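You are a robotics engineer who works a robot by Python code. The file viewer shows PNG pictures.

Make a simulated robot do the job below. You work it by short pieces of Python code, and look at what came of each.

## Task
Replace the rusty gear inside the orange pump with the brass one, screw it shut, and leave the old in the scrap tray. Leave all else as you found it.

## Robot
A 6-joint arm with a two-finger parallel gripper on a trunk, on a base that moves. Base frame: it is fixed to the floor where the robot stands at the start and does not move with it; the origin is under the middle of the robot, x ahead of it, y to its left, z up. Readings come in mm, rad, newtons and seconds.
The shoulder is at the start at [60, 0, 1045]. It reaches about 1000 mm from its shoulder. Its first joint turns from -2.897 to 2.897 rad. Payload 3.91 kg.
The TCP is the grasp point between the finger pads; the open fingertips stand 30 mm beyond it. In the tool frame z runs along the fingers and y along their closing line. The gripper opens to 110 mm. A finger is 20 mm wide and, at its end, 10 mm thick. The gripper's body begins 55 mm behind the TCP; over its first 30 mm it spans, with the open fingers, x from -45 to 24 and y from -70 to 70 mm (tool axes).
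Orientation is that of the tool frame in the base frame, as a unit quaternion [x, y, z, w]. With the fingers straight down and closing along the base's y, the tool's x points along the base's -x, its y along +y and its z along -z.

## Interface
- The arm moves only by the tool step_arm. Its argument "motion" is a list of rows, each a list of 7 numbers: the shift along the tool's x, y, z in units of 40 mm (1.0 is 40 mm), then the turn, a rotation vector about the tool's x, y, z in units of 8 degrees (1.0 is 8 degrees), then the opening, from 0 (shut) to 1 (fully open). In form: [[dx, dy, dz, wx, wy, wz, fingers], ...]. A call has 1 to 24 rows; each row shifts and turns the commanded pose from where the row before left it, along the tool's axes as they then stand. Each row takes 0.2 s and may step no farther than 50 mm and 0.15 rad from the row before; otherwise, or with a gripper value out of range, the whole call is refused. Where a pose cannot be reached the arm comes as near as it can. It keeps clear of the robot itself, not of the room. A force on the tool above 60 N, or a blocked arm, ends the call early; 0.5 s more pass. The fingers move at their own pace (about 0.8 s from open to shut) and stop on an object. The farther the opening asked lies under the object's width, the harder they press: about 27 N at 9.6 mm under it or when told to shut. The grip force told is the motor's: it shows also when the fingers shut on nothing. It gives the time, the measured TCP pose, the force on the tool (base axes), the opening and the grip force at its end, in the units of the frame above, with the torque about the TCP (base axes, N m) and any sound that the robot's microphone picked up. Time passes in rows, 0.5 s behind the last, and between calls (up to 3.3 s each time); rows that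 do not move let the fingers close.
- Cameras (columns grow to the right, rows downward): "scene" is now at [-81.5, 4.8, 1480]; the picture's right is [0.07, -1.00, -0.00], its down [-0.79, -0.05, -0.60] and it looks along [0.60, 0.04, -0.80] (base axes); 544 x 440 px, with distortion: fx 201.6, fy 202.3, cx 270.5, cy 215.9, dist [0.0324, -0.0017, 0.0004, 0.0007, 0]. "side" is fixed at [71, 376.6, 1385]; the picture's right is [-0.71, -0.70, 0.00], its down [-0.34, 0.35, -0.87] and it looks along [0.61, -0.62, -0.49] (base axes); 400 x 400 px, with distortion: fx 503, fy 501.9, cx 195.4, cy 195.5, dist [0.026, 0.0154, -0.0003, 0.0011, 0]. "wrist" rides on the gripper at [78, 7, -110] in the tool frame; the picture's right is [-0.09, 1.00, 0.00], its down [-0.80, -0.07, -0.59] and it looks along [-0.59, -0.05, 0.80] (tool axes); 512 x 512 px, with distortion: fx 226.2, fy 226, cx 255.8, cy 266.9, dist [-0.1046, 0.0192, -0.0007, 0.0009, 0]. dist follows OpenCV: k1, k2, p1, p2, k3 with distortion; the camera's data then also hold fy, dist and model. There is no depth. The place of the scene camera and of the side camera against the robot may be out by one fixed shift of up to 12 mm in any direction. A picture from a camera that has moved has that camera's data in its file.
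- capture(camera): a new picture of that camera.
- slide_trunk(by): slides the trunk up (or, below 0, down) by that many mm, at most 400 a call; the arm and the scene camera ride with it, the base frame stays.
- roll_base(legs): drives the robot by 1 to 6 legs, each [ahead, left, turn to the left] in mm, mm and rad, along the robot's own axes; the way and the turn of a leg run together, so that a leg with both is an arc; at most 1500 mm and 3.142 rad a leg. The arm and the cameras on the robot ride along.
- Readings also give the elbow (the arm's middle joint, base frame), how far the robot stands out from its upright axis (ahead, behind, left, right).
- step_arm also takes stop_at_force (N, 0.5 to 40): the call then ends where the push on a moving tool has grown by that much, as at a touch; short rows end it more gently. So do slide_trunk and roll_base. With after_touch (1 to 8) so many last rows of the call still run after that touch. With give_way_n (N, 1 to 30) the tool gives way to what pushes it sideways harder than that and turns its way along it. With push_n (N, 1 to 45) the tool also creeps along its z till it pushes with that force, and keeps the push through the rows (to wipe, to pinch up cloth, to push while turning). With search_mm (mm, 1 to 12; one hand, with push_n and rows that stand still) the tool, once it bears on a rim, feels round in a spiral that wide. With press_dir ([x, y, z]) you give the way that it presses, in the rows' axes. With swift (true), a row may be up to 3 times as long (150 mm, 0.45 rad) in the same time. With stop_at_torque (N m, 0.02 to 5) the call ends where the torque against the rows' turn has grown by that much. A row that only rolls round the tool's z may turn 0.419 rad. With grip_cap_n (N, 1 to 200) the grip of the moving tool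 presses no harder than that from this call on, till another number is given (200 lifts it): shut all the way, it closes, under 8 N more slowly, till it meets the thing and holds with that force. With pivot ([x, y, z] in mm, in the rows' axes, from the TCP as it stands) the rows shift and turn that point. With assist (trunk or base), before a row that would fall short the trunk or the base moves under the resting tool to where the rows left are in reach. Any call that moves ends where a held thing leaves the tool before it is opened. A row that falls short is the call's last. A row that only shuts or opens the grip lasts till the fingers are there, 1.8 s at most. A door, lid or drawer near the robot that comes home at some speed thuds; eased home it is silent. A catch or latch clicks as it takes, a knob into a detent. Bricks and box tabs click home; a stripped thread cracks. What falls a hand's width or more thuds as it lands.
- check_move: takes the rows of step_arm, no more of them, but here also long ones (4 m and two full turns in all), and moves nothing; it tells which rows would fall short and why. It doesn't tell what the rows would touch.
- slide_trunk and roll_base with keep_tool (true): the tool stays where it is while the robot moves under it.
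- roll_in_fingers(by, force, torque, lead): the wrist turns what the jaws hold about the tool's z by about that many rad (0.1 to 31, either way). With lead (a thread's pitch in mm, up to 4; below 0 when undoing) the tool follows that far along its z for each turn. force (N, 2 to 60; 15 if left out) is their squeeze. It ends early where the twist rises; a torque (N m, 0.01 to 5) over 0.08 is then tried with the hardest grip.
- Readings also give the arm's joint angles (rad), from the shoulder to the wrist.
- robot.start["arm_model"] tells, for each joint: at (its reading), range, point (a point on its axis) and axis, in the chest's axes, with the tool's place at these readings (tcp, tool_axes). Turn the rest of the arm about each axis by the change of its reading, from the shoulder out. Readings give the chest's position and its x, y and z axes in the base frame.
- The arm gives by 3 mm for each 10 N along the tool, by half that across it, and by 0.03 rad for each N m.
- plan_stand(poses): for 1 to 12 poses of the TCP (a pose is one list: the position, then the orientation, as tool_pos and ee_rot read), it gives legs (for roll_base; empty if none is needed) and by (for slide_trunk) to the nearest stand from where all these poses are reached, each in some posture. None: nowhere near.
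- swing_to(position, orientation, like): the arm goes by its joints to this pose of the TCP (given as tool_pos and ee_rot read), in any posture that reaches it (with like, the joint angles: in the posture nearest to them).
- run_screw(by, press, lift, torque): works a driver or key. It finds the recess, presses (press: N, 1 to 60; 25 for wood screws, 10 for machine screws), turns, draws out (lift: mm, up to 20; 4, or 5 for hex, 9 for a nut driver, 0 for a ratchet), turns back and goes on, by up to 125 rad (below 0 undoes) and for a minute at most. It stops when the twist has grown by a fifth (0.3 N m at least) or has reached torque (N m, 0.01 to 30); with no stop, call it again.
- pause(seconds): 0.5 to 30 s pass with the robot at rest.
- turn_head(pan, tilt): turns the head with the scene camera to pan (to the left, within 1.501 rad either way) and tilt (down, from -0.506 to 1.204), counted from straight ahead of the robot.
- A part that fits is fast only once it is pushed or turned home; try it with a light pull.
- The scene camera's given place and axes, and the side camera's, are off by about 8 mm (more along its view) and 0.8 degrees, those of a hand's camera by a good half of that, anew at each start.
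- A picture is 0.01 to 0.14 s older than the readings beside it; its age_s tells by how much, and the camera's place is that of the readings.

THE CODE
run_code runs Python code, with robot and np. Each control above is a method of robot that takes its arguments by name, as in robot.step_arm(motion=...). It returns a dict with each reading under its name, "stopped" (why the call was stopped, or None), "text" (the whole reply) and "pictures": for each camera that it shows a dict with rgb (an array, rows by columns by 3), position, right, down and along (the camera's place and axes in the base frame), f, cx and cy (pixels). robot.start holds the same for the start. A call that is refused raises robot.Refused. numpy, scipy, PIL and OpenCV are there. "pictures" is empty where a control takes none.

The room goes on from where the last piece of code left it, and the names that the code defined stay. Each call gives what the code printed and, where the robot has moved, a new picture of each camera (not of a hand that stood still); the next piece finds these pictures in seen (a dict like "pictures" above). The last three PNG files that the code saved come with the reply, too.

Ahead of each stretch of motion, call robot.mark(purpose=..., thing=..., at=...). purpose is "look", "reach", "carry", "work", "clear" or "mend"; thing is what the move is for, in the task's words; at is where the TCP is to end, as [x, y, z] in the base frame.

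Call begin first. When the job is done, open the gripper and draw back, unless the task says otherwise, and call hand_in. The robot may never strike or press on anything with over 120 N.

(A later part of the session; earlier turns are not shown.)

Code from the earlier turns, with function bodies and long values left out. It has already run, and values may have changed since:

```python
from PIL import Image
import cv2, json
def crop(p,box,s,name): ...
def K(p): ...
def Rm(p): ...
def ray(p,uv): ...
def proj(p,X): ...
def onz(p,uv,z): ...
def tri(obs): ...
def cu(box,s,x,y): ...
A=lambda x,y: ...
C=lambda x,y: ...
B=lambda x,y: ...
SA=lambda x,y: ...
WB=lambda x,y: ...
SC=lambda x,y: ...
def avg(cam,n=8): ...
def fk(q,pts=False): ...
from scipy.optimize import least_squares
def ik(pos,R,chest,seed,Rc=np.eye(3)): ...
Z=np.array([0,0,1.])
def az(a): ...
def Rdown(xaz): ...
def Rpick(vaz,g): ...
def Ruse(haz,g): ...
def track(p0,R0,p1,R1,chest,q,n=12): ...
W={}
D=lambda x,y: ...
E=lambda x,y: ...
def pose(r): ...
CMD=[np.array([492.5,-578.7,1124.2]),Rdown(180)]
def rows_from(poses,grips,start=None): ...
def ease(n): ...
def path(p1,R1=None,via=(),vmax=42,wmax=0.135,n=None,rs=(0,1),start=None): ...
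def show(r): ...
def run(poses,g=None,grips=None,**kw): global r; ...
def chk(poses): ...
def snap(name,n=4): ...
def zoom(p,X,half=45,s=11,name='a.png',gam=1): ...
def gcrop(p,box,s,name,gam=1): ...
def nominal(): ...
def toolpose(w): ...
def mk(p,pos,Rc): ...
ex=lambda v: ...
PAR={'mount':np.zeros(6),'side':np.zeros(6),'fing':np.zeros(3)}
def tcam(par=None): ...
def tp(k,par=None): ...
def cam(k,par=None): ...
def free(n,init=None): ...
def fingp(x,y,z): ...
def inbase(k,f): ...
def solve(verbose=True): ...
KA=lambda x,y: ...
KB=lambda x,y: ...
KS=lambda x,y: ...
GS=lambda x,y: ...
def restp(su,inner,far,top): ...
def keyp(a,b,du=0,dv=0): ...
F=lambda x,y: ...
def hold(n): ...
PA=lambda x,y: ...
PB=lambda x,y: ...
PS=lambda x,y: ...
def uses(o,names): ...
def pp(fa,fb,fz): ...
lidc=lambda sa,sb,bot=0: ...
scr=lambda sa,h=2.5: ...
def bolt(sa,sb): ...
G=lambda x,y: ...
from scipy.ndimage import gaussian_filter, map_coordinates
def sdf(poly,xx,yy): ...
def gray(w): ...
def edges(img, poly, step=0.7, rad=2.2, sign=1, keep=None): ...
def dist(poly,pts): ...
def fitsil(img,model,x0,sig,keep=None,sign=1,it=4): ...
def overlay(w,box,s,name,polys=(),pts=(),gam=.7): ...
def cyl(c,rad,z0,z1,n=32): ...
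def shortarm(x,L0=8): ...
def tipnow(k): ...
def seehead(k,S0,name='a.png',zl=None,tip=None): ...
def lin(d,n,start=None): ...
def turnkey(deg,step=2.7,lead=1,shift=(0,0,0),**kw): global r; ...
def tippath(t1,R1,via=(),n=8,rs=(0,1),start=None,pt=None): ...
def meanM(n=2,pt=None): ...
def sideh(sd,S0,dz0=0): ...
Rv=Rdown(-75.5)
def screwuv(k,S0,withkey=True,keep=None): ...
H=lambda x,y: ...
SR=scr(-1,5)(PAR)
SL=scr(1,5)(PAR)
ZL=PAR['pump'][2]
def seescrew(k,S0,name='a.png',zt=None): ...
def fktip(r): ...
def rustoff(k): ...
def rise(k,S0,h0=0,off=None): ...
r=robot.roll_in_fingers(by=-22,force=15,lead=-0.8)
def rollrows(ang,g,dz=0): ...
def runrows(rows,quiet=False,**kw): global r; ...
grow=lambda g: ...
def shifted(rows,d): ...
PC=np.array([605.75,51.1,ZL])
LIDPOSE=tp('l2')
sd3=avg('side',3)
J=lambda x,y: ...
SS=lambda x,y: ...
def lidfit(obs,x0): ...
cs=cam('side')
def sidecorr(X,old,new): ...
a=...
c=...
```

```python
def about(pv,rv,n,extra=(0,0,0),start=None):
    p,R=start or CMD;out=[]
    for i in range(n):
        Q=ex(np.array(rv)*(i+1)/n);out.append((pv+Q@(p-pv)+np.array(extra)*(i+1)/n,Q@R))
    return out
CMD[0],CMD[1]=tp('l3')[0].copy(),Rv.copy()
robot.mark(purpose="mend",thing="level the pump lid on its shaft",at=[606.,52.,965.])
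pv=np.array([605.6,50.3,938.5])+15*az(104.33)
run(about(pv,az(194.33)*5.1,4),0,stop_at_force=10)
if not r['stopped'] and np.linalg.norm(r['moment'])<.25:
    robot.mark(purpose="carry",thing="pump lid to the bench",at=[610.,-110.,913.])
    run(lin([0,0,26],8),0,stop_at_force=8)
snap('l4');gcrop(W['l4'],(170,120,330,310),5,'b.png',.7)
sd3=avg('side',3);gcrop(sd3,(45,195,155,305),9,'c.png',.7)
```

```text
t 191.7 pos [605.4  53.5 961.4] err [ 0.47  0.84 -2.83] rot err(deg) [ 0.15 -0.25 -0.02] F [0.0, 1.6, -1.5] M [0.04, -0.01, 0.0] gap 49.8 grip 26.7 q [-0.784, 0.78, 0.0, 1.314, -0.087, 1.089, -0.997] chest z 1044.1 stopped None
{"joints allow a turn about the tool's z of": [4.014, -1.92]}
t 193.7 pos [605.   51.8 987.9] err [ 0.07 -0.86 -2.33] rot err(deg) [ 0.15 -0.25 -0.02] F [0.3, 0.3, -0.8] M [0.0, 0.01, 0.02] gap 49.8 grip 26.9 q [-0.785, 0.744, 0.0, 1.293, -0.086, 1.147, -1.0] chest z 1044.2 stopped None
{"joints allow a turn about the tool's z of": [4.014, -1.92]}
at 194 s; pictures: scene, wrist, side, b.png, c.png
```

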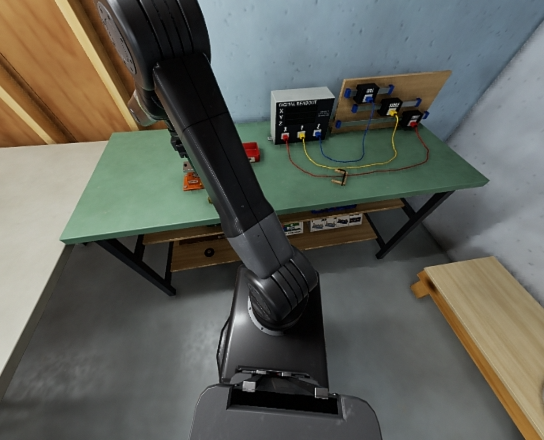

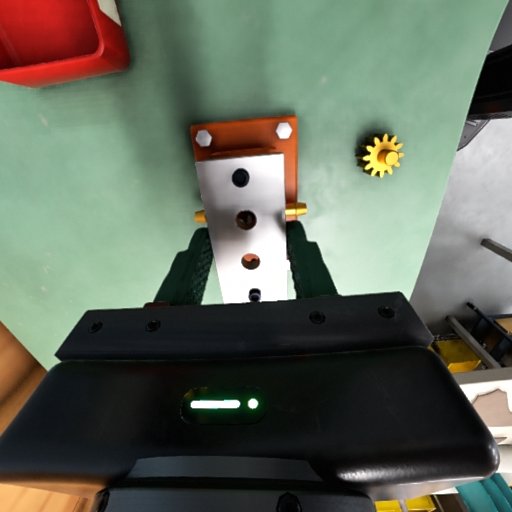

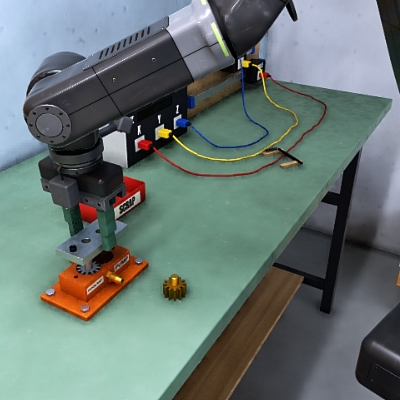

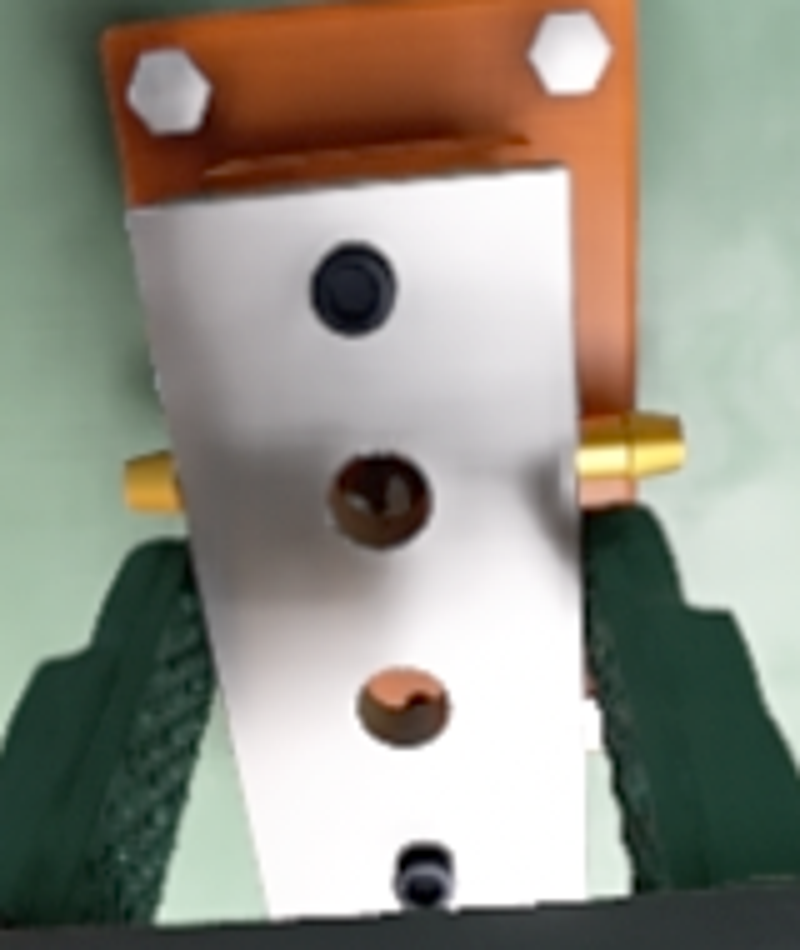

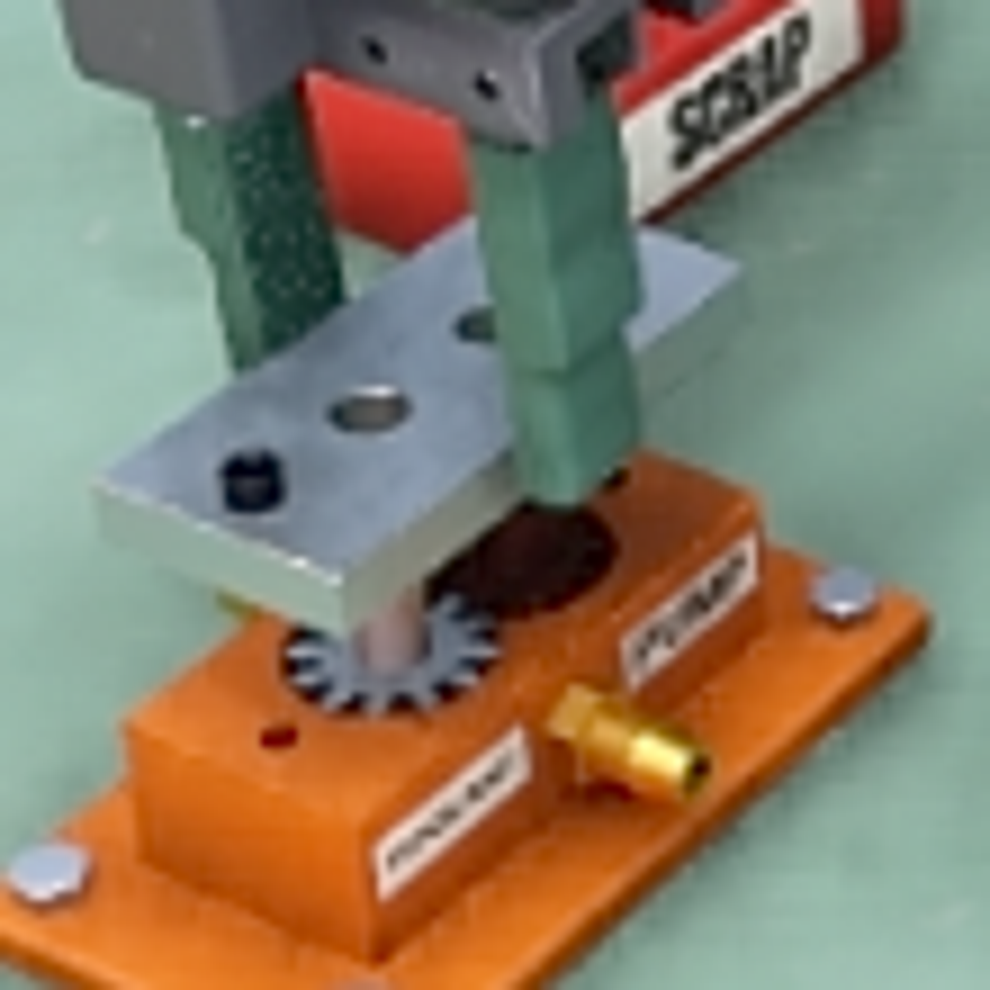

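```python
Rl=CMD[1].copy();CMD[0]=tp('l4')[0].copy()
t1=np.array([612,-112,912.6])
ps=path(t1+Z*8,via=[CMD[0]+[0,-50,18],t1+[0,-10,130],t1+Z*60],n=11);print(np.array([p for p,R in ps]))
run(ps,0)
run(lin([0,0,-10],5),0,stop_at_force=4)
snap('l5');print(tp('l5')[0]);gcrop(W['l5'],(170,120,330,310),5,'b.png',.7)
sd3=avg('side',3);gcrop(sd3,(45,175,225,325),6,'c.png',.7)
```

```text
[[ 604.07   47.57  990.24]
 [ 604.34   33.06  995.03]
 [ 605.16    8.53 1001.87]
 [ 606.36  -18.92 1007.33]
 [ 607.79  -46.8  1009.52]
 [ 609.37  -74.45 1005.87]
 [ 610.86  -97.98  991.41]
 [ 611.73 -109.7   966.31]
 [ 611.97 -112.07  940.98]
 [ 612.   -112.03  925.7 ]
 [ 612.   -112.    920.6 ]]
t 196.1 pos [ 612.4 -111.1  919.7] err [ 0.4  0.9 -0.9] rot err(deg) [ 0.04 -0.02 -0.19] F [0.1, 0.0, -1.6] M [0.01, 0.03, 0.0] gap 49.8 grip 27.5 q [-0.522, 0.719, 0.0, 1.602, -0.113, 0.846, -1.223] chest z 1044.2 stopped None
{"joints allow a turn about the tool's z of": [4.189, -1.745]}
t 197.8 pos [ 613.  -111.6  912.6] err [1.  0.4 2. ] rot err(deg) [-0.05  0.05 -0.03] F [-1.1, -0.7, 0.1] M [-0.07, 0.0, 0.0] gap 49.8 grip 26.7 q [-0.522, 0.733, 0.0, 1.604, -0.117, 0.833, -1.22] chest z 1044.2 stopped stopped in row 5: the force on the tool changed by as much as was asked; the commanded pose now lies on the row's line, as far along as the tool got
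{"joints allow a turn about the tool's z of": [4.189, -1.745], 'stopped in row 5': "the force on the tool changed by as much as was asked; the commanded pose now lies on the row's line, as far along as the tool got"}
[ 612.72 -111.58  913.02]
at 198 s; pictures: scene, wrist, side, b.png, c.png
```

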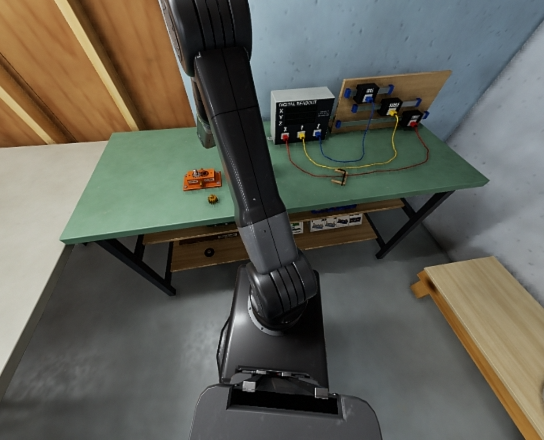

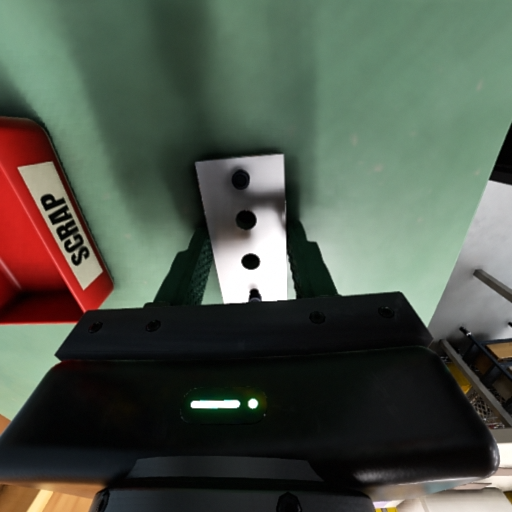

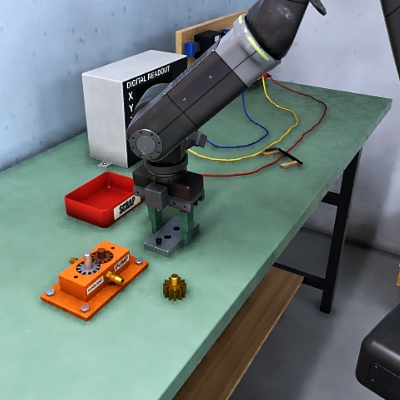

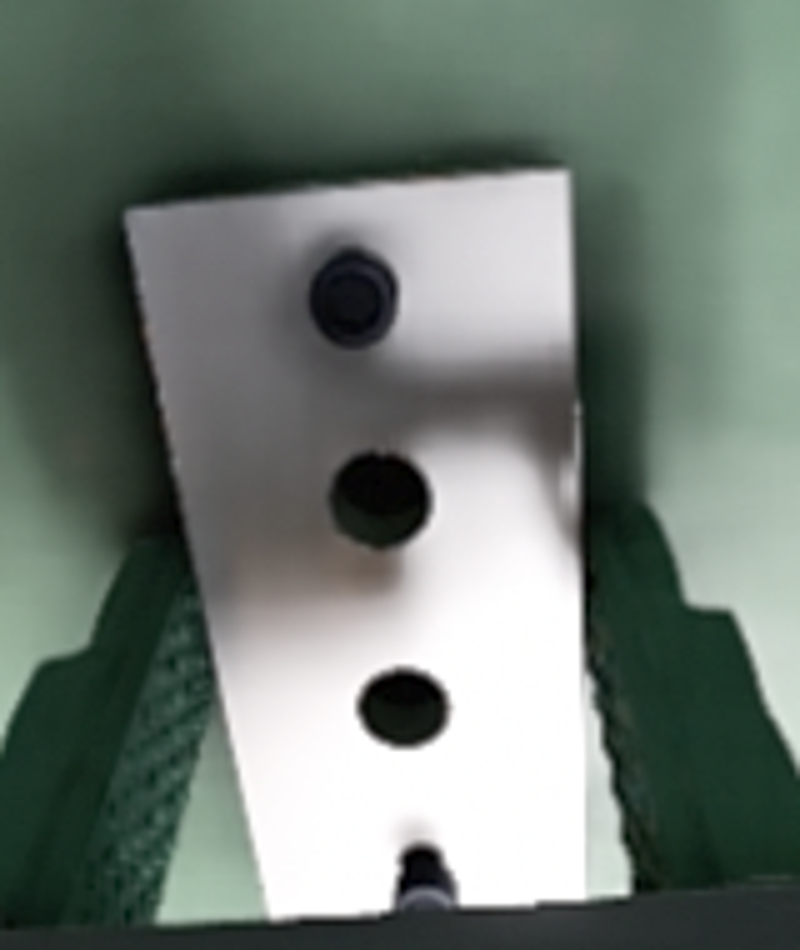

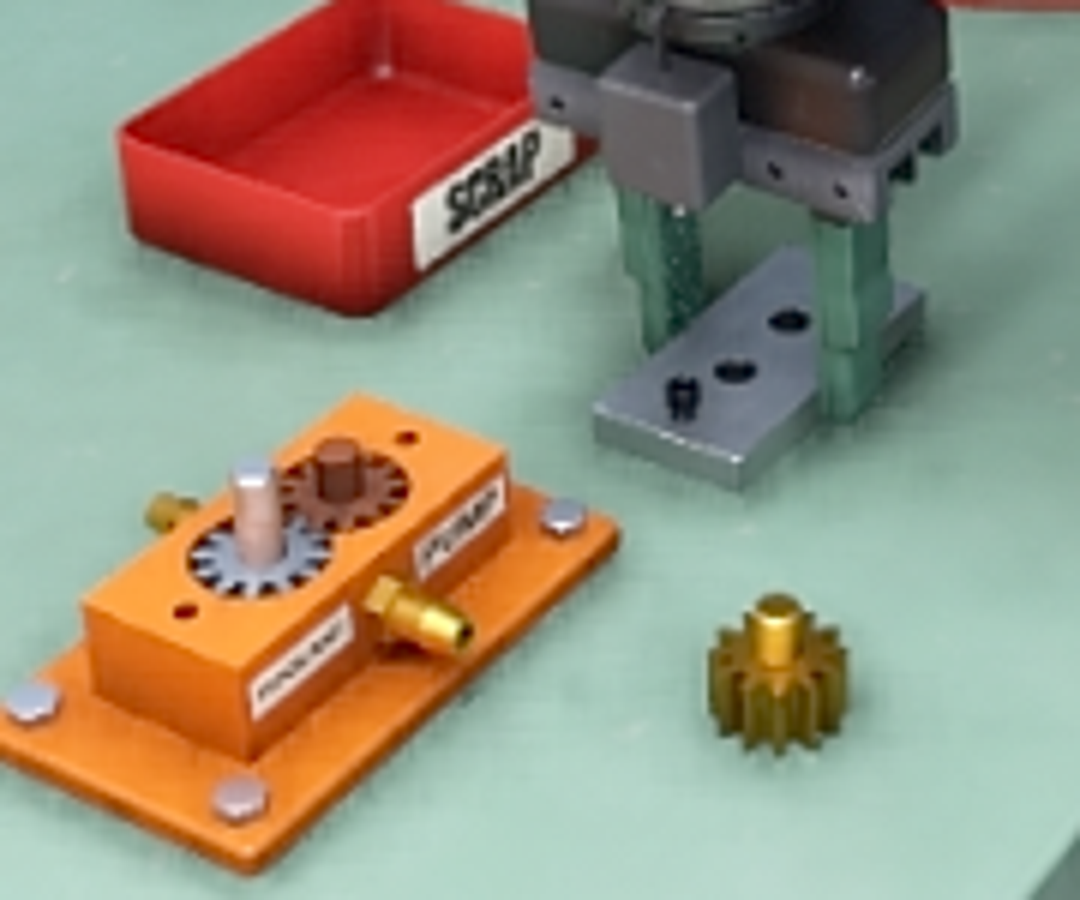

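```python
CMD[0],CMD[1]=tp('l5')[0].copy(),Rl.copy()
robot.mark(purpose="clear",thing="pump lid",at=[612.7,-111.6,930.])
run(hold(1),62/110)
GC=PC-15*az(104.33)
robot.mark(purpose="reach",thing="rusty gear",at=[609.5,36.5,952.])
t1=GC+Z*(30+6)
ps=path(t1,Rv,via=[CMD[0]+Z*95,t1+[0,-50,30]],n=11,rs=(.15,.9));print(np.array([p for p,R in ps]))
run(ps,grips=[62/110]*4+[44/110]*7)
snap('g1');gcrop(W['g1'],(205,190,295,300),9,'a.png',.6);print(tp('g1')[0])
```

```text
t 198.6 pos [ 613.8 -111.5  913. ] err [ 1.08  0.08 -0.02] rot err(deg) [-0.05  0.05 -0.03] F [0.1, 0.8, 0.4] M [0.0, 0.03, -0.02] gap 62.0 grip 0.0 q [-0.524, 0.733, 0.0, 1.602, -0.117, 0.836, -1.22] chest z 1044.2 stopped None
{'mean force': [-0.02, 0.2, -0.05], "joints allow a turn about the tool's z of": [4.189, -1.745]}
[[ 612.72 -111.51  917.39]
 [ 612.68 -110.35  930.44]
 [ 612.49 -104.43  951.41]
 [ 612.07  -90.75  970.98]
 [ 611.48  -70.46  983.58]
 [ 610.86  -47.08  988.79]
 [ 610.29  -23.09  988.33]
 [ 609.83    0.46  983.65]
 [ 609.55   21.02  976.31]
 [ 609.47   32.78  970.52]
 [ 609.46   36.57  968.34]]
t 201.1 pos [608.7  35.8 967.9] err [-0.76 -0.77 -0.44] rot err(deg) [-0.16 -0.02 -0.21] F [0.0, 0.0, -0.1] M [0.02, -0.01, 0.01] gap 44.0 grip 0.1 q [-0.728, 0.745, 0.0, 1.339, 0.0, 1.058, -1.094] chest z 1044.2 stopped None
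{"joints allow a turn about the tool's z of": [4.014, -1.92]}
[608.8   35.39 968.39]
at 201 s; pictures: scene, wrist, side, a.png
```

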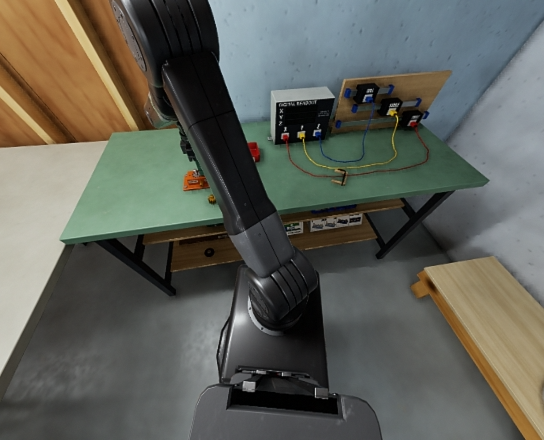

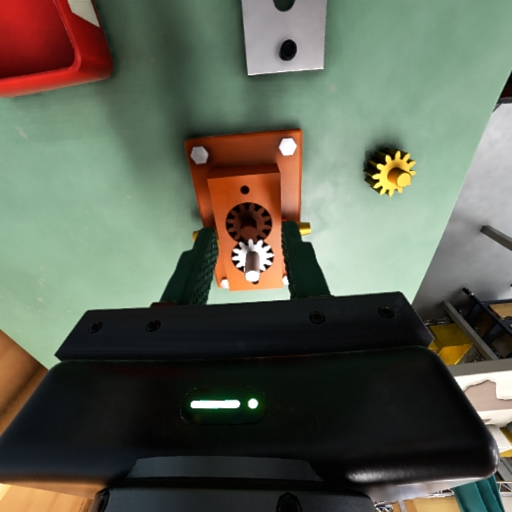

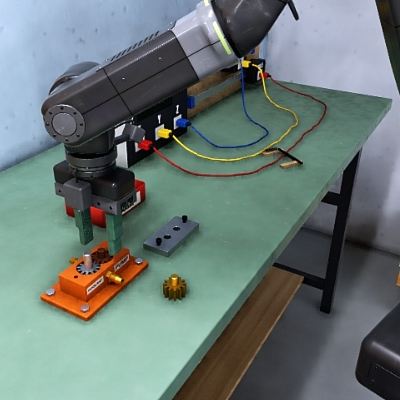

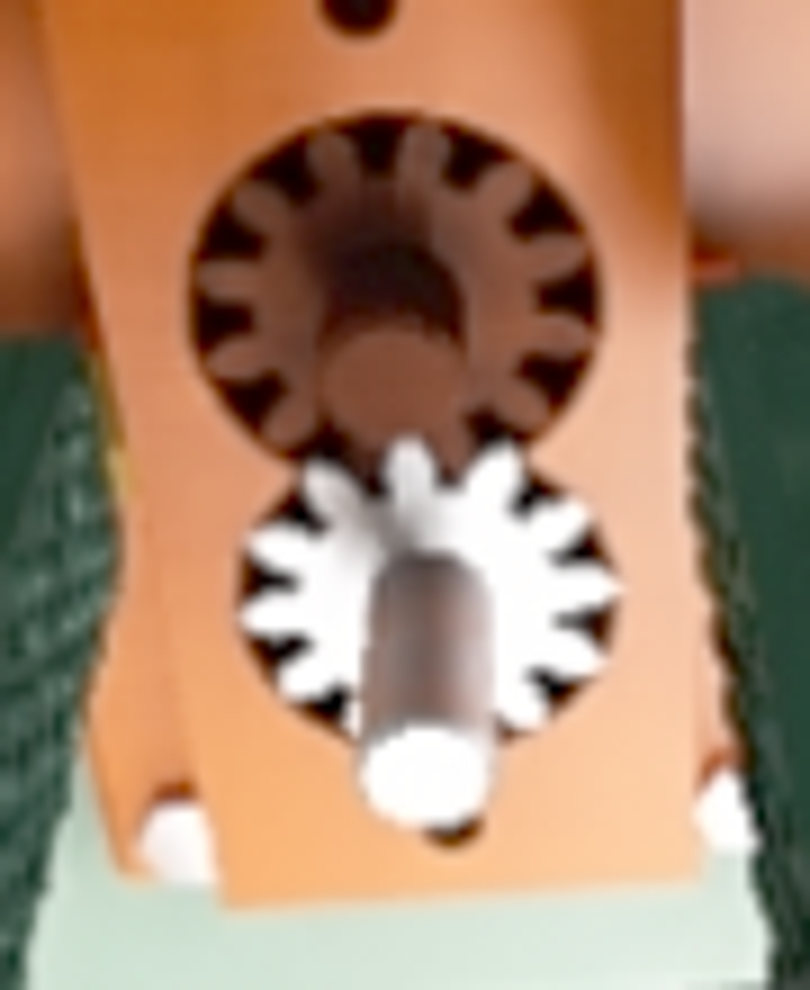

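```python
def ortho(c,img,ctr,z,half=24,s=16):
    t=(np.arange(2*half*s)+.5)/s-half;xx,yy=np.meshgrid(t,-t)
    uv=proj(c,np.c_[xx.ravel()+ctr[0],yy.ravel()+ctr[1],np.full(xx.size,z)]).reshape(*xx.shape,2).astype(np.float32)
    return cv2.remap(img,uv[...,0],uv[...,1],cv2.INTER_CUBIC)
def gearpoly(ctr,ph,z):
    pr=[(11.9,-8.6),(14.1,-8.0),(15,-7.0),(16.3,-4.8),(17.5,-2.0),(17.5,2.0),(16.3,4.8),(15,7.0),(14.1,8.0),(11.9,8.6)]
    return np.array([[ctr[0]+rr*np.cos(np.radians(ph+30*i+a)),ctr[1]+rr*np.sin(np.radians(ph+30*i+a)),z] for i in range(12) for rr,a in pr])
def oview(c,w,ctr,z,polys=(),gam=.6,half=24,s=10):
    im=ortho(c,(255*(w['rgb']/255.)**gam).astype(np.uint8),ctr,z,half,s).copy()
    for q in polys: cv2.polylines(im,[np.c_[(q[:,0]-ctr[0]+half)*s,(half-(q[:,1]-ctr[1]))*s].round().astype(np.int32)],True,(0,255,255),1,cv2.LINE_AA)
    return im
def gearfit(c,img,ctr,ph,z,skip=None,wide=False):
    from scipy.optimize import minimize
    A_=np.arange(0,360,1.5)
    if skip is not None: A_=A_[np.all([np.abs((A_-s0+180)%360-180)>s1 for s0,s1 in skip],0)]
    aa,rr=np.meshgrid(A_,np.linspace(13,16.2,6));wv=np.cos(np.radians(aa)*12)
    def f(x):
        a=np.radians(aa.ravel());uv=proj(c,np.c_[x[0]+rr.ravel()*np.cos(a),x[1]+rr.ravel()*np.sin(a),np.full(a.size,z)])
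        v=map_coordinates(img,[uv[:,1],uv[:,0]],order=1);v=v-v.mean();w=np.cos(12*(a-np.radians(x[2])));w=w-w.mean();return -(v@w)/np.linalg.norm(v)/np.linalg.norm(w)
    if wide: ph=min(np.arange(0,30,2.),key=lambda p_:f([*ctr[:2],p_]))
    x0=np.array([*ctr[:2],ph]);s=minimize(f,x0,method='Nelder-Mead',options=dict(initial_simplex=np.r_[[x0],x0+np.diag([.5,.5,2])],xatol=.005));return s.x,-s.fun
ZB=ZL-12.2
c=cam('g1');gr=W['g1']['rgb'][...,0].astype(float);gb=W['g1']['rgb'][...,2].astype(float)
xr,q_=gearfit(c,gr,GC,29.3,ZB-.3,skip=[(104,50)]);print('rusty',xr,q_)
xs,q_=gearfit(c,gb,PC+15*az(104.33),14.3,ZB-.3,skip=[(104,45)]);print('steel',xs,q_)
def pocket(k):
    c=cam(k);gr=W[k]['rgb'][...,0].astype(float);cc=proj(c,np.r_[GC[:2],ZB]+az(104.3)*8)[0]
    x,e,sd=fitsil(gr,lambda x:proj(c,cyl(x[:2],x[2],ZB-.01,ZB,64)),[*GC[:2],18.5],[3,3,2],keep=lambda q:q[1]<cc[1]);print(k,'pocket',x,sd,len(e));return x
pk1=pocket('g1')
ims=[oview(c,W['g1'],GC,ZB-.3,[gearpoly(xr,xr[2],0)]),oview(c,W['g1'],xs,ZB-.3,[gearpoly(xs,xs[2],0)])]
BG=PAR['gtop'].copy();out=[]
for k in ['s1','s6','l1','g1']:
    w=W[k]['rgb'].astype(float);img=np.clip(w[...,0]-w[...,2],40,None)
    x,q_=gearfit(cam(k),img,BG,0,900.6,wide=True);print(k,'brass',x,q_);out.append(oview(cam(k),W[k],BG,900.6,[gearpoly(x,x[2],0)]))
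Image.fromarray(np.concatenate([np.concatenate(ims+out[:1],1),np.concatenate(out[1:],1)],0)).resize((1080,720)).save('a.png')
dd=np.r_[xr[:2]-tp('g1')[0][:2],ZB+31.7-tp('g1')[0][2]];print(dd)
t1=CMD[0]+dd
run(path(t1,via=[t1+Z*10],n=4),20/110)
snap('g2');print(tp('g2')[0]);gcrop(W['g2'],(205,190,295,300),9,'b.png',.6)
```

```text
rusty [609.42  34.92  29.08] 0.9170282570468382
steel [601.92  64.22  15.42] 0.9009102926529114
g1 pocket [609.45  35.23  17.71] 0.12687749068437146 136
s1 brass [503.34 -16.53  16.9 ] 0.7304813218844786
s6 brass [502.18 -16.08  17.  ] 0.886752734783716
l1 brass [503.01 -16.68  16.96] 0.8186345334401104
g1 brass [503.35 -17.44  16.91] 0.8147197502083039
[  0.62  -0.47 -16.56]
t 202.3 pos [608.9  36.9 952.3] err [-1.18  0.8   0.52] rot err(deg) [-0.18  0.14 -0.21] F [-0.2, 0.8, -0.3] M [0.01, 0.0, 0.01] gap 19.7 grip 0.1 q [-0.728, 0.771, 0.0, 1.346, 0.0, 1.025, -1.096] chest z 1044.2 stopped None
{"joints allow a turn about the tool's z of": [4.014, -1.92]}
[609.12  37.   951.95]
at 202 s; pictures: scene, wrist, side, a.png, b.png
```

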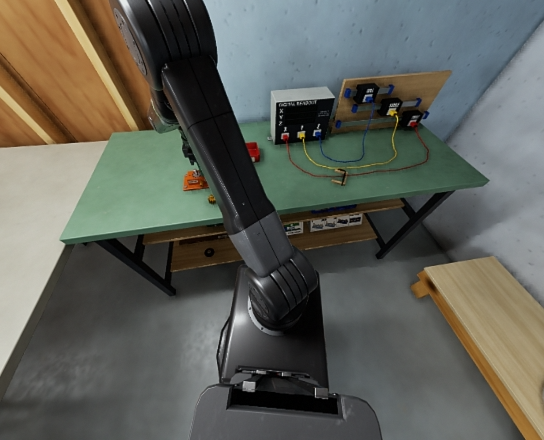

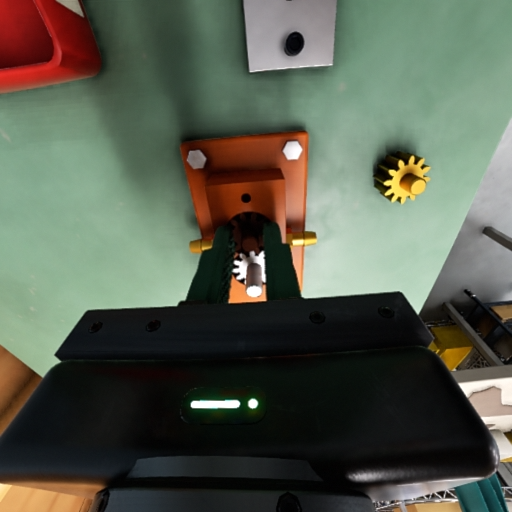

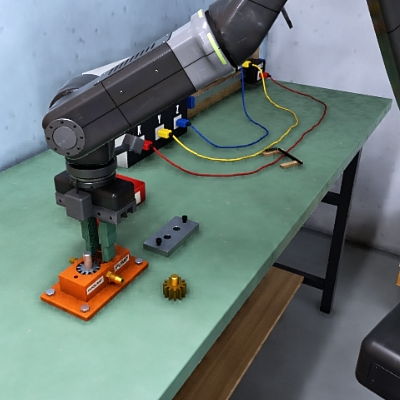

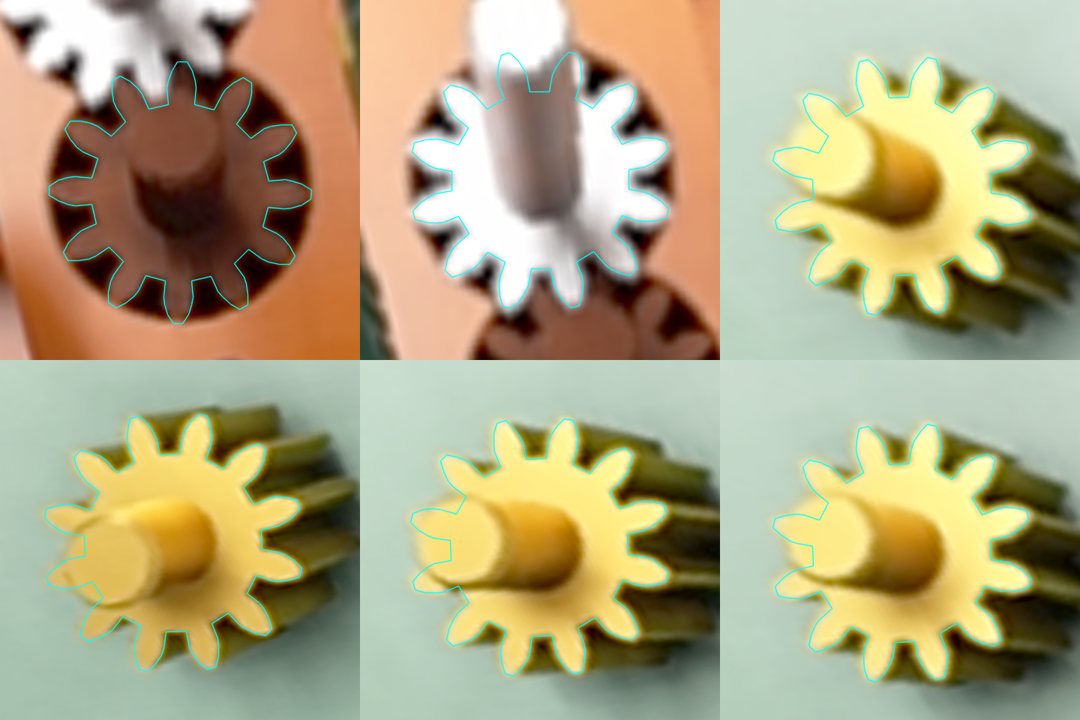

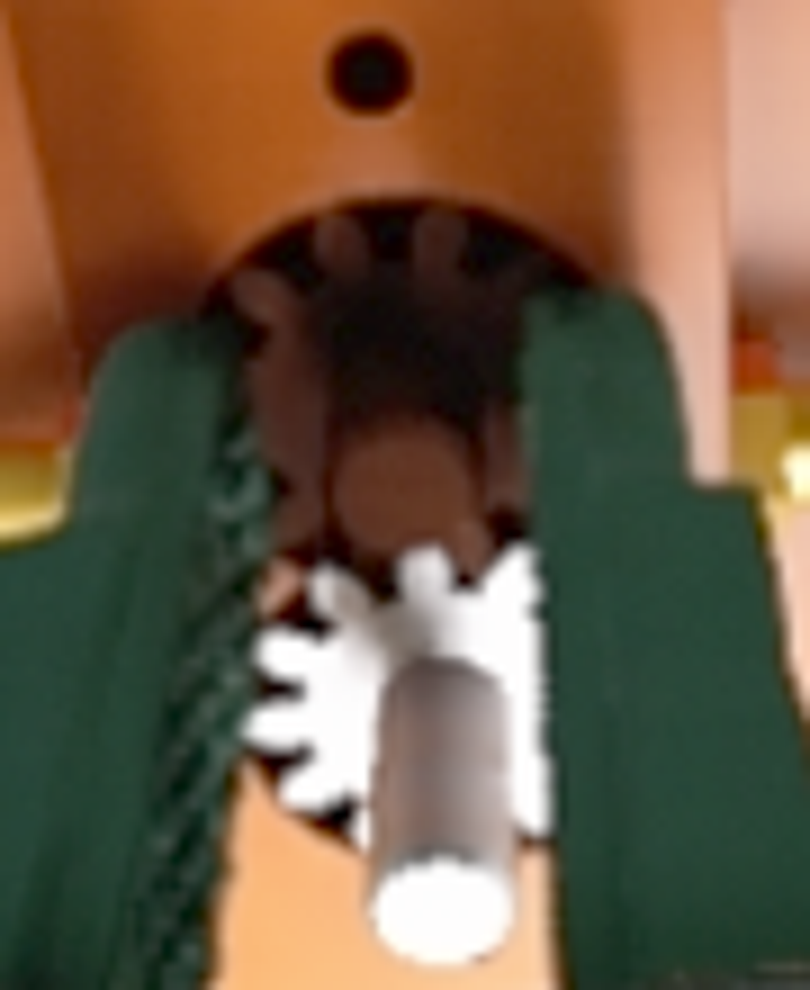

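```python
for n,a_,b_,c_ in [('BL',(341,118),(247,122),A(222,187)),('BR',(441,112),(343,102),A(440,55)),('FR',(482,166),(381,148),A(630,108)),('FL',(367,177),(270,176),A(420,258))]:
    print(n,tri([(cam('p11'),a_),(cam('p6'),b_),(cam('side'),c_)]))
run(hold(1),0)
snap('g3');print(tp('g3')[0])
robot.mark(purpose="carry",thing="rusty gear to the scrap tray",at=[795.,-110.,935.])
run(lin([0,0,27],7),0,stop_at_force=10)
snap('g4');gcrop(W['g4'],(205,190,295,300),9,'b.png',.6)
sd3=avg('side',3);gcrop(sd3,(45,195,155,305),9,'c.png',.7)
```

```text
BL (array([805.95, -22.52, 922.33]), [2.1136558452553964, 1.364914642312699, 1.2321011567358957])
BR (array([ 834.45, -142.74,  924.49]), [1.6643082178891828, 0.9119111931251646, 1.184462105287762])
FR (array([ 750.8 , -171.37,  921.09]), [0.8728173198765034, 1.0447541648349035, 1.2873143059256795])
FL (array([720.6 , -49.56, 915.82]), [0.8730392488612281, 0.4179731458974565, 0.6875334081409646])
t 203.1 pos [608.6  36.9 952.2] err [-1.48  0.8   0.42] rot err(deg) [-0.18  0.14 -0.12] F [-1.1, -0.1, 0.0] M [-0.02, -0.01, 0.02] gap 11.2 grip 27.0 q [-0.728, 0.771, 0.0, 1.346, -0.002, 1.026, -1.094] chest z 1044.2 stopped None
{'mean force': [-0.19, -0.06, 0.11], "joints allow a turn about the tool's z of": [4.014, -1.92]}
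[608.82  37.   951.92]
t 204.9 pos [610.6  36.3 978.4] err [ 0.52  0.2  -0.38] rot err(deg) [-0.11  0.23 -0.12] F [0.9, 0.5, -0.7] M [-0.02, -0.01, 0.0] gap 11.2 grip 27.3 q [-0.728, 0.735, 0.0, 1.323, 0.0, 1.086, -1.096] chest z 1044.2 stopped None
{"joints allow a turn about the tool's z of": [4.014, -1.92]}
at 205 s; pictures: scene, wrist, side, b.png, c.png
```

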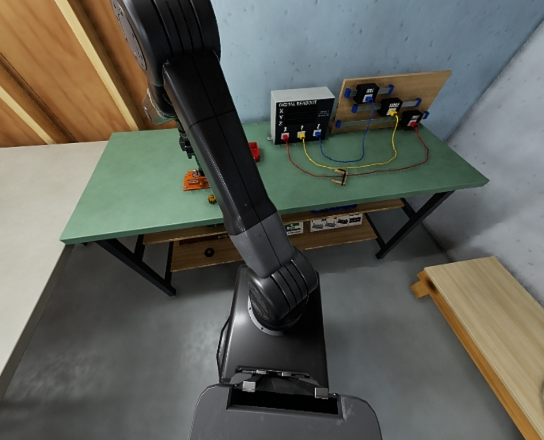

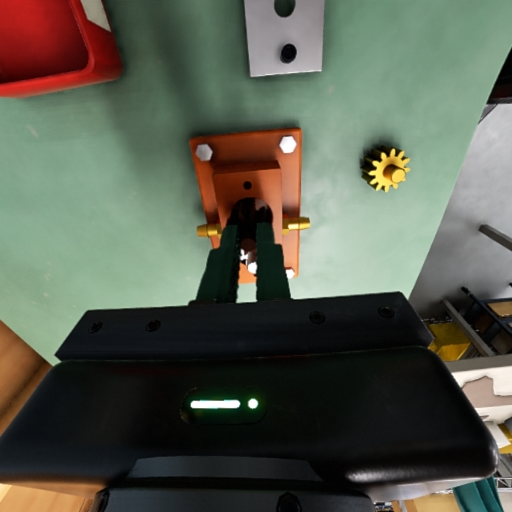

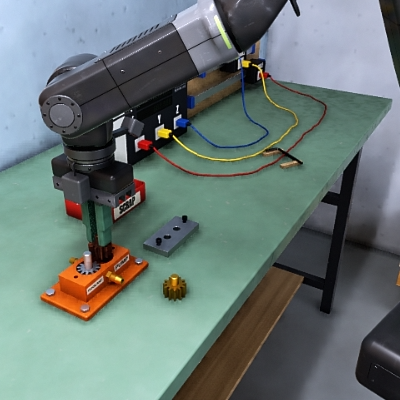

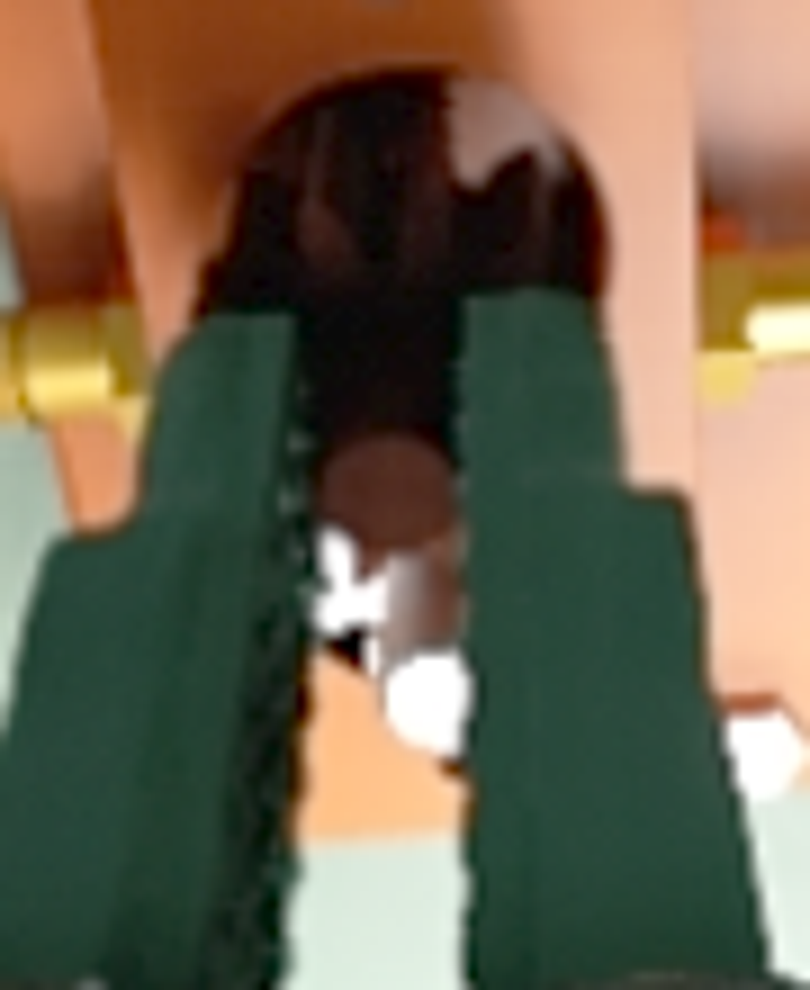

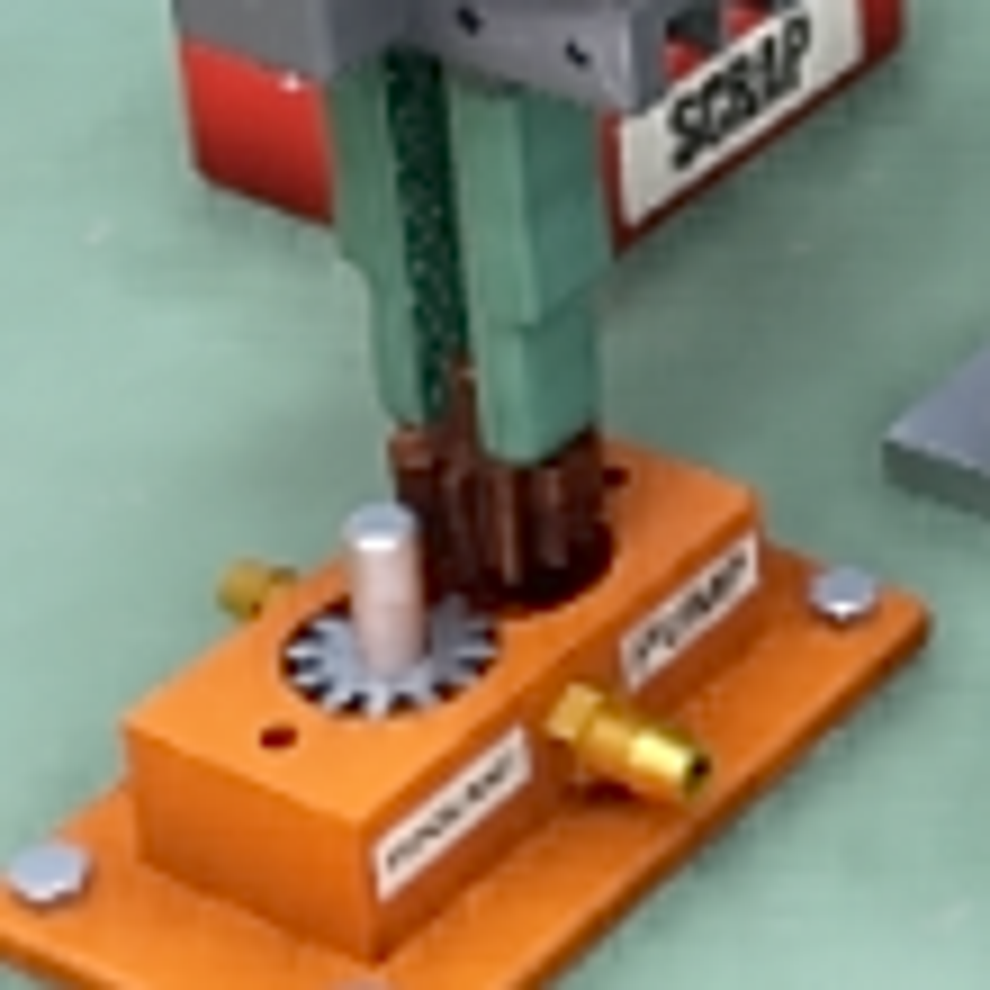

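```python
print('readout corners',onz(cam('side'),(128,167),881),onz(cam('side'),(90,157),881),onz(cam('p1'),(139,124),881))
Rb=Rdown(-87.3)
t1=np.array([772,-90,935.])
a=lin([0,0,10],1)
ps=a+path(t1+Z*6,Rb,via=[a[-1][0]+Z*35,t1+Z*130,t1+Z*70],n=11,start=a[-1]);print(np.array([p for p,R in ps]));chk(ps)
run(ps,0)
run(lin([0,0,-10],5),0,stop_at_force=3)
snap('g5');print(tp('g5')[0])
sd3=avg('side',3);gcrop(sd3,(45,155,165,305),6,'c.png',.7)
```

```text
readout corners [ 888.64 -237.3   881.  ] [ 991.47 -207.31  881.  ] [ 886.74 -237.08  881.  ]
[[ 610.08   36.1   988.78]
 [ 611.57   34.94  994.44]
 [ 622.53   26.41 1005.84]
 [ 644.54    9.26 1017.33]
 [ 670.05  -10.6  1025.01]
 [ 696.11  -30.9  1028.54]
 [ 722.28  -51.28 1027.02]
 [ 747.24  -70.72 1017.31]
 [ 765.56  -84.98  994.25]
 [ 771.46  -89.58  965.16]
 [ 771.99  -89.99  947.05]
 [ 772.    -90.    941.  ]]
12 every row is in reach
t 207.6 pos [771.8 -87.9 939.5] err [-0.2  2.1 -1.5] rot err(deg) [-0.09  0.24 -0.02] F [0.1, 0.5, -2.0] M [0.01, 0.03, 0.0] gap 11.2 grip 27.2 q [-0.4, 0.962, 0.0, 1.004, 0.0, 1.178, -1.218] chest z 1046.1 stopped None
{"joints allow a turn about the tool's z of": [4.189, -1.745]}
t 209.1 pos [773.1 -90.5 936.5] err [ 1.1 -0.5  5.5] rot err(deg) [-0.    0.16  0.05] F [0.5, 1.2, -0.7] M [-0.01, 0.02, 0.0] gap 11.2 grip 27.2 q [-0.4, 0.967, 0.0, 1.007, 0.0, 1.168, -1.22] chest z 1046.1 stopped stopped in row 5: the force on the tool changed by as much as was asked; the commanded pose now lies on the row's line, as far along as the tool got
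{"joints allow a turn about the tool's z of": [4.189, -1.745], 'stopped in row 5': "the force on the tool changed by as much as was asked; the commanded pose now lies on the row's line, as far along as the tool got"}
[773.16 -90.   936.39]
at 209 s; pictures: scene, wrist, side, c.png
```

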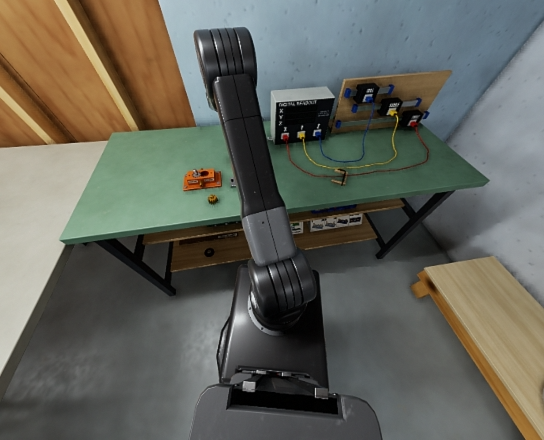

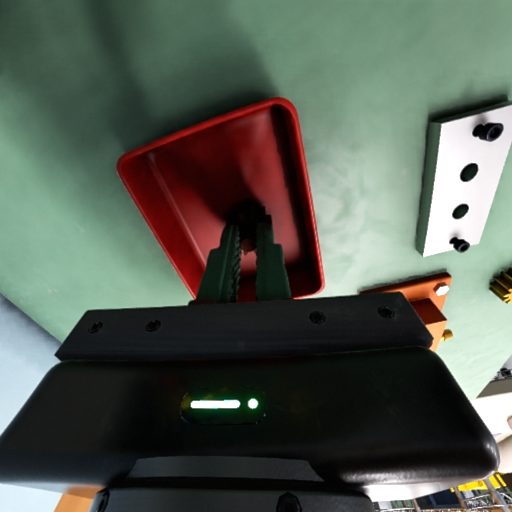

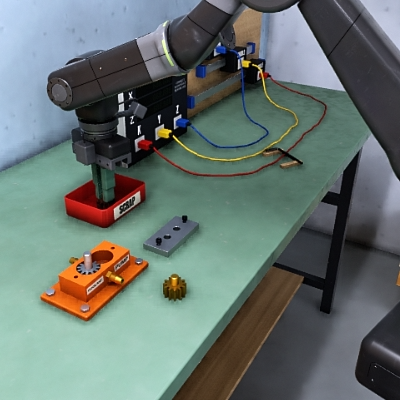

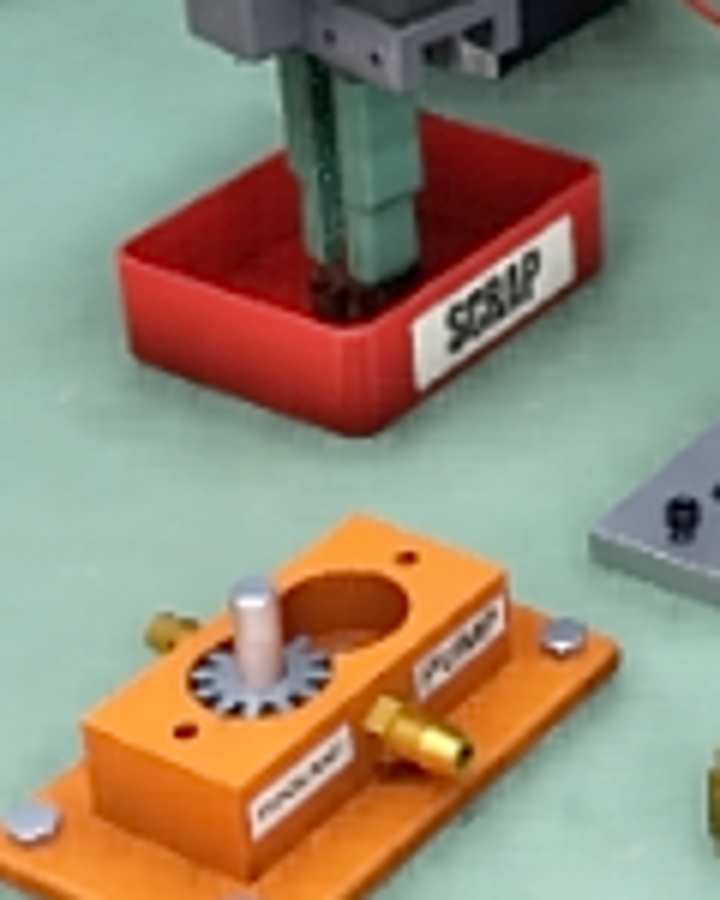

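```python
CMD[0],CMD[1]=tp('g5')[0].copy(),Rb.copy()
robot.mark(purpose="clear",thing="rusty gear",at=[773.,-90.,960.])
run(lin([0,0,-.7],1),grips=[24/110])
BG=np.array([503.1,-16.4,900.6])
robot.mark(purpose="reach",thing="brass gear",at=[503.1,-16.4,933.])
t1=BG+Z*49
ps=path(t1,Rb,via=[CMD[0]+Z*110,t1+Z*70],n=12);print(np.array([p for p,R in ps]))
run(ps,grips=[24/110]*3+[42/110]*9)
snap('g6');print(tp('g6')[0])
def brassfit(k,ctr,ph,z,skip):
    w=W[k]['rgb'].astype(float);img=np.clip(w[...,0]-w[...,2],30,None)
    x,q_=gearfit(cam(k),img,ctr,ph,z,skip=skip);print(k,'brass',x,q_);return x
x=brassfit('g6',BG,17,900.6,[(93,35)])
Image.fromarray(oview(cam('g6'),W['g6'],BG,900.6,[gearpoly(x,x[2],0)],s=16)).save('a.png')
```

```text
t 209.8 pos [769.4 -90.3 934.5] err [-3.76 -0.3  -1.19] rot err(deg) [-0.09  0.24  0.05] F [0.7, 0.0, 0.4] M [-0.02, 0.02, 0.01] gap 24.2 grip 0.0 q [-0.4, 0.967, 0.0, 1.011, 0.0, 1.166, -1.22] chest z 1046.1 stopped None
{"joints allow a turn about the tool's z of": [4.189, -1.745]}
[[ 772.85  -89.91  941.95]
 [ 768.03  -88.6   960.01]
 [ 748.53  -83.28  983.59]
 [ 716.02  -74.43 1000.04]
 [ 680.55  -64.76 1007.95]
 [ 644.31  -54.88 1010.22]
 [ 608.06  -45.   1007.99]
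 [ 572.33  -35.27 1001.35]
 [ 538.01  -25.91  989.15]
 [ 512.96  -19.09  971.83]
 [ 503.82  -16.6   955.82]
 [ 503.1   -16.4   949.6 ]]
t 212.5 pos [500.1 -14.5 948.8] err [-3.   1.9 -0.8] rot err(deg) [-0.17  0.16 -0.02] F [-0.3, -0.3, -0.2] M [-0.02, 0.01, 0.02] gap 42.2 grip 0.1 q [-0.806, 0.574, 0.0, 1.728, 0.0, 0.841, -0.812] chest z 1044.3 stopped None
{"joints allow a turn about the tool's z of": [3.84, -2.094]}
[500.3  -14.59 949.54]
g6 brass [502.64 -16.43  17.26] 0.7630657819839407
at 213 s; pictures: scene, wrist, side, a.png
```

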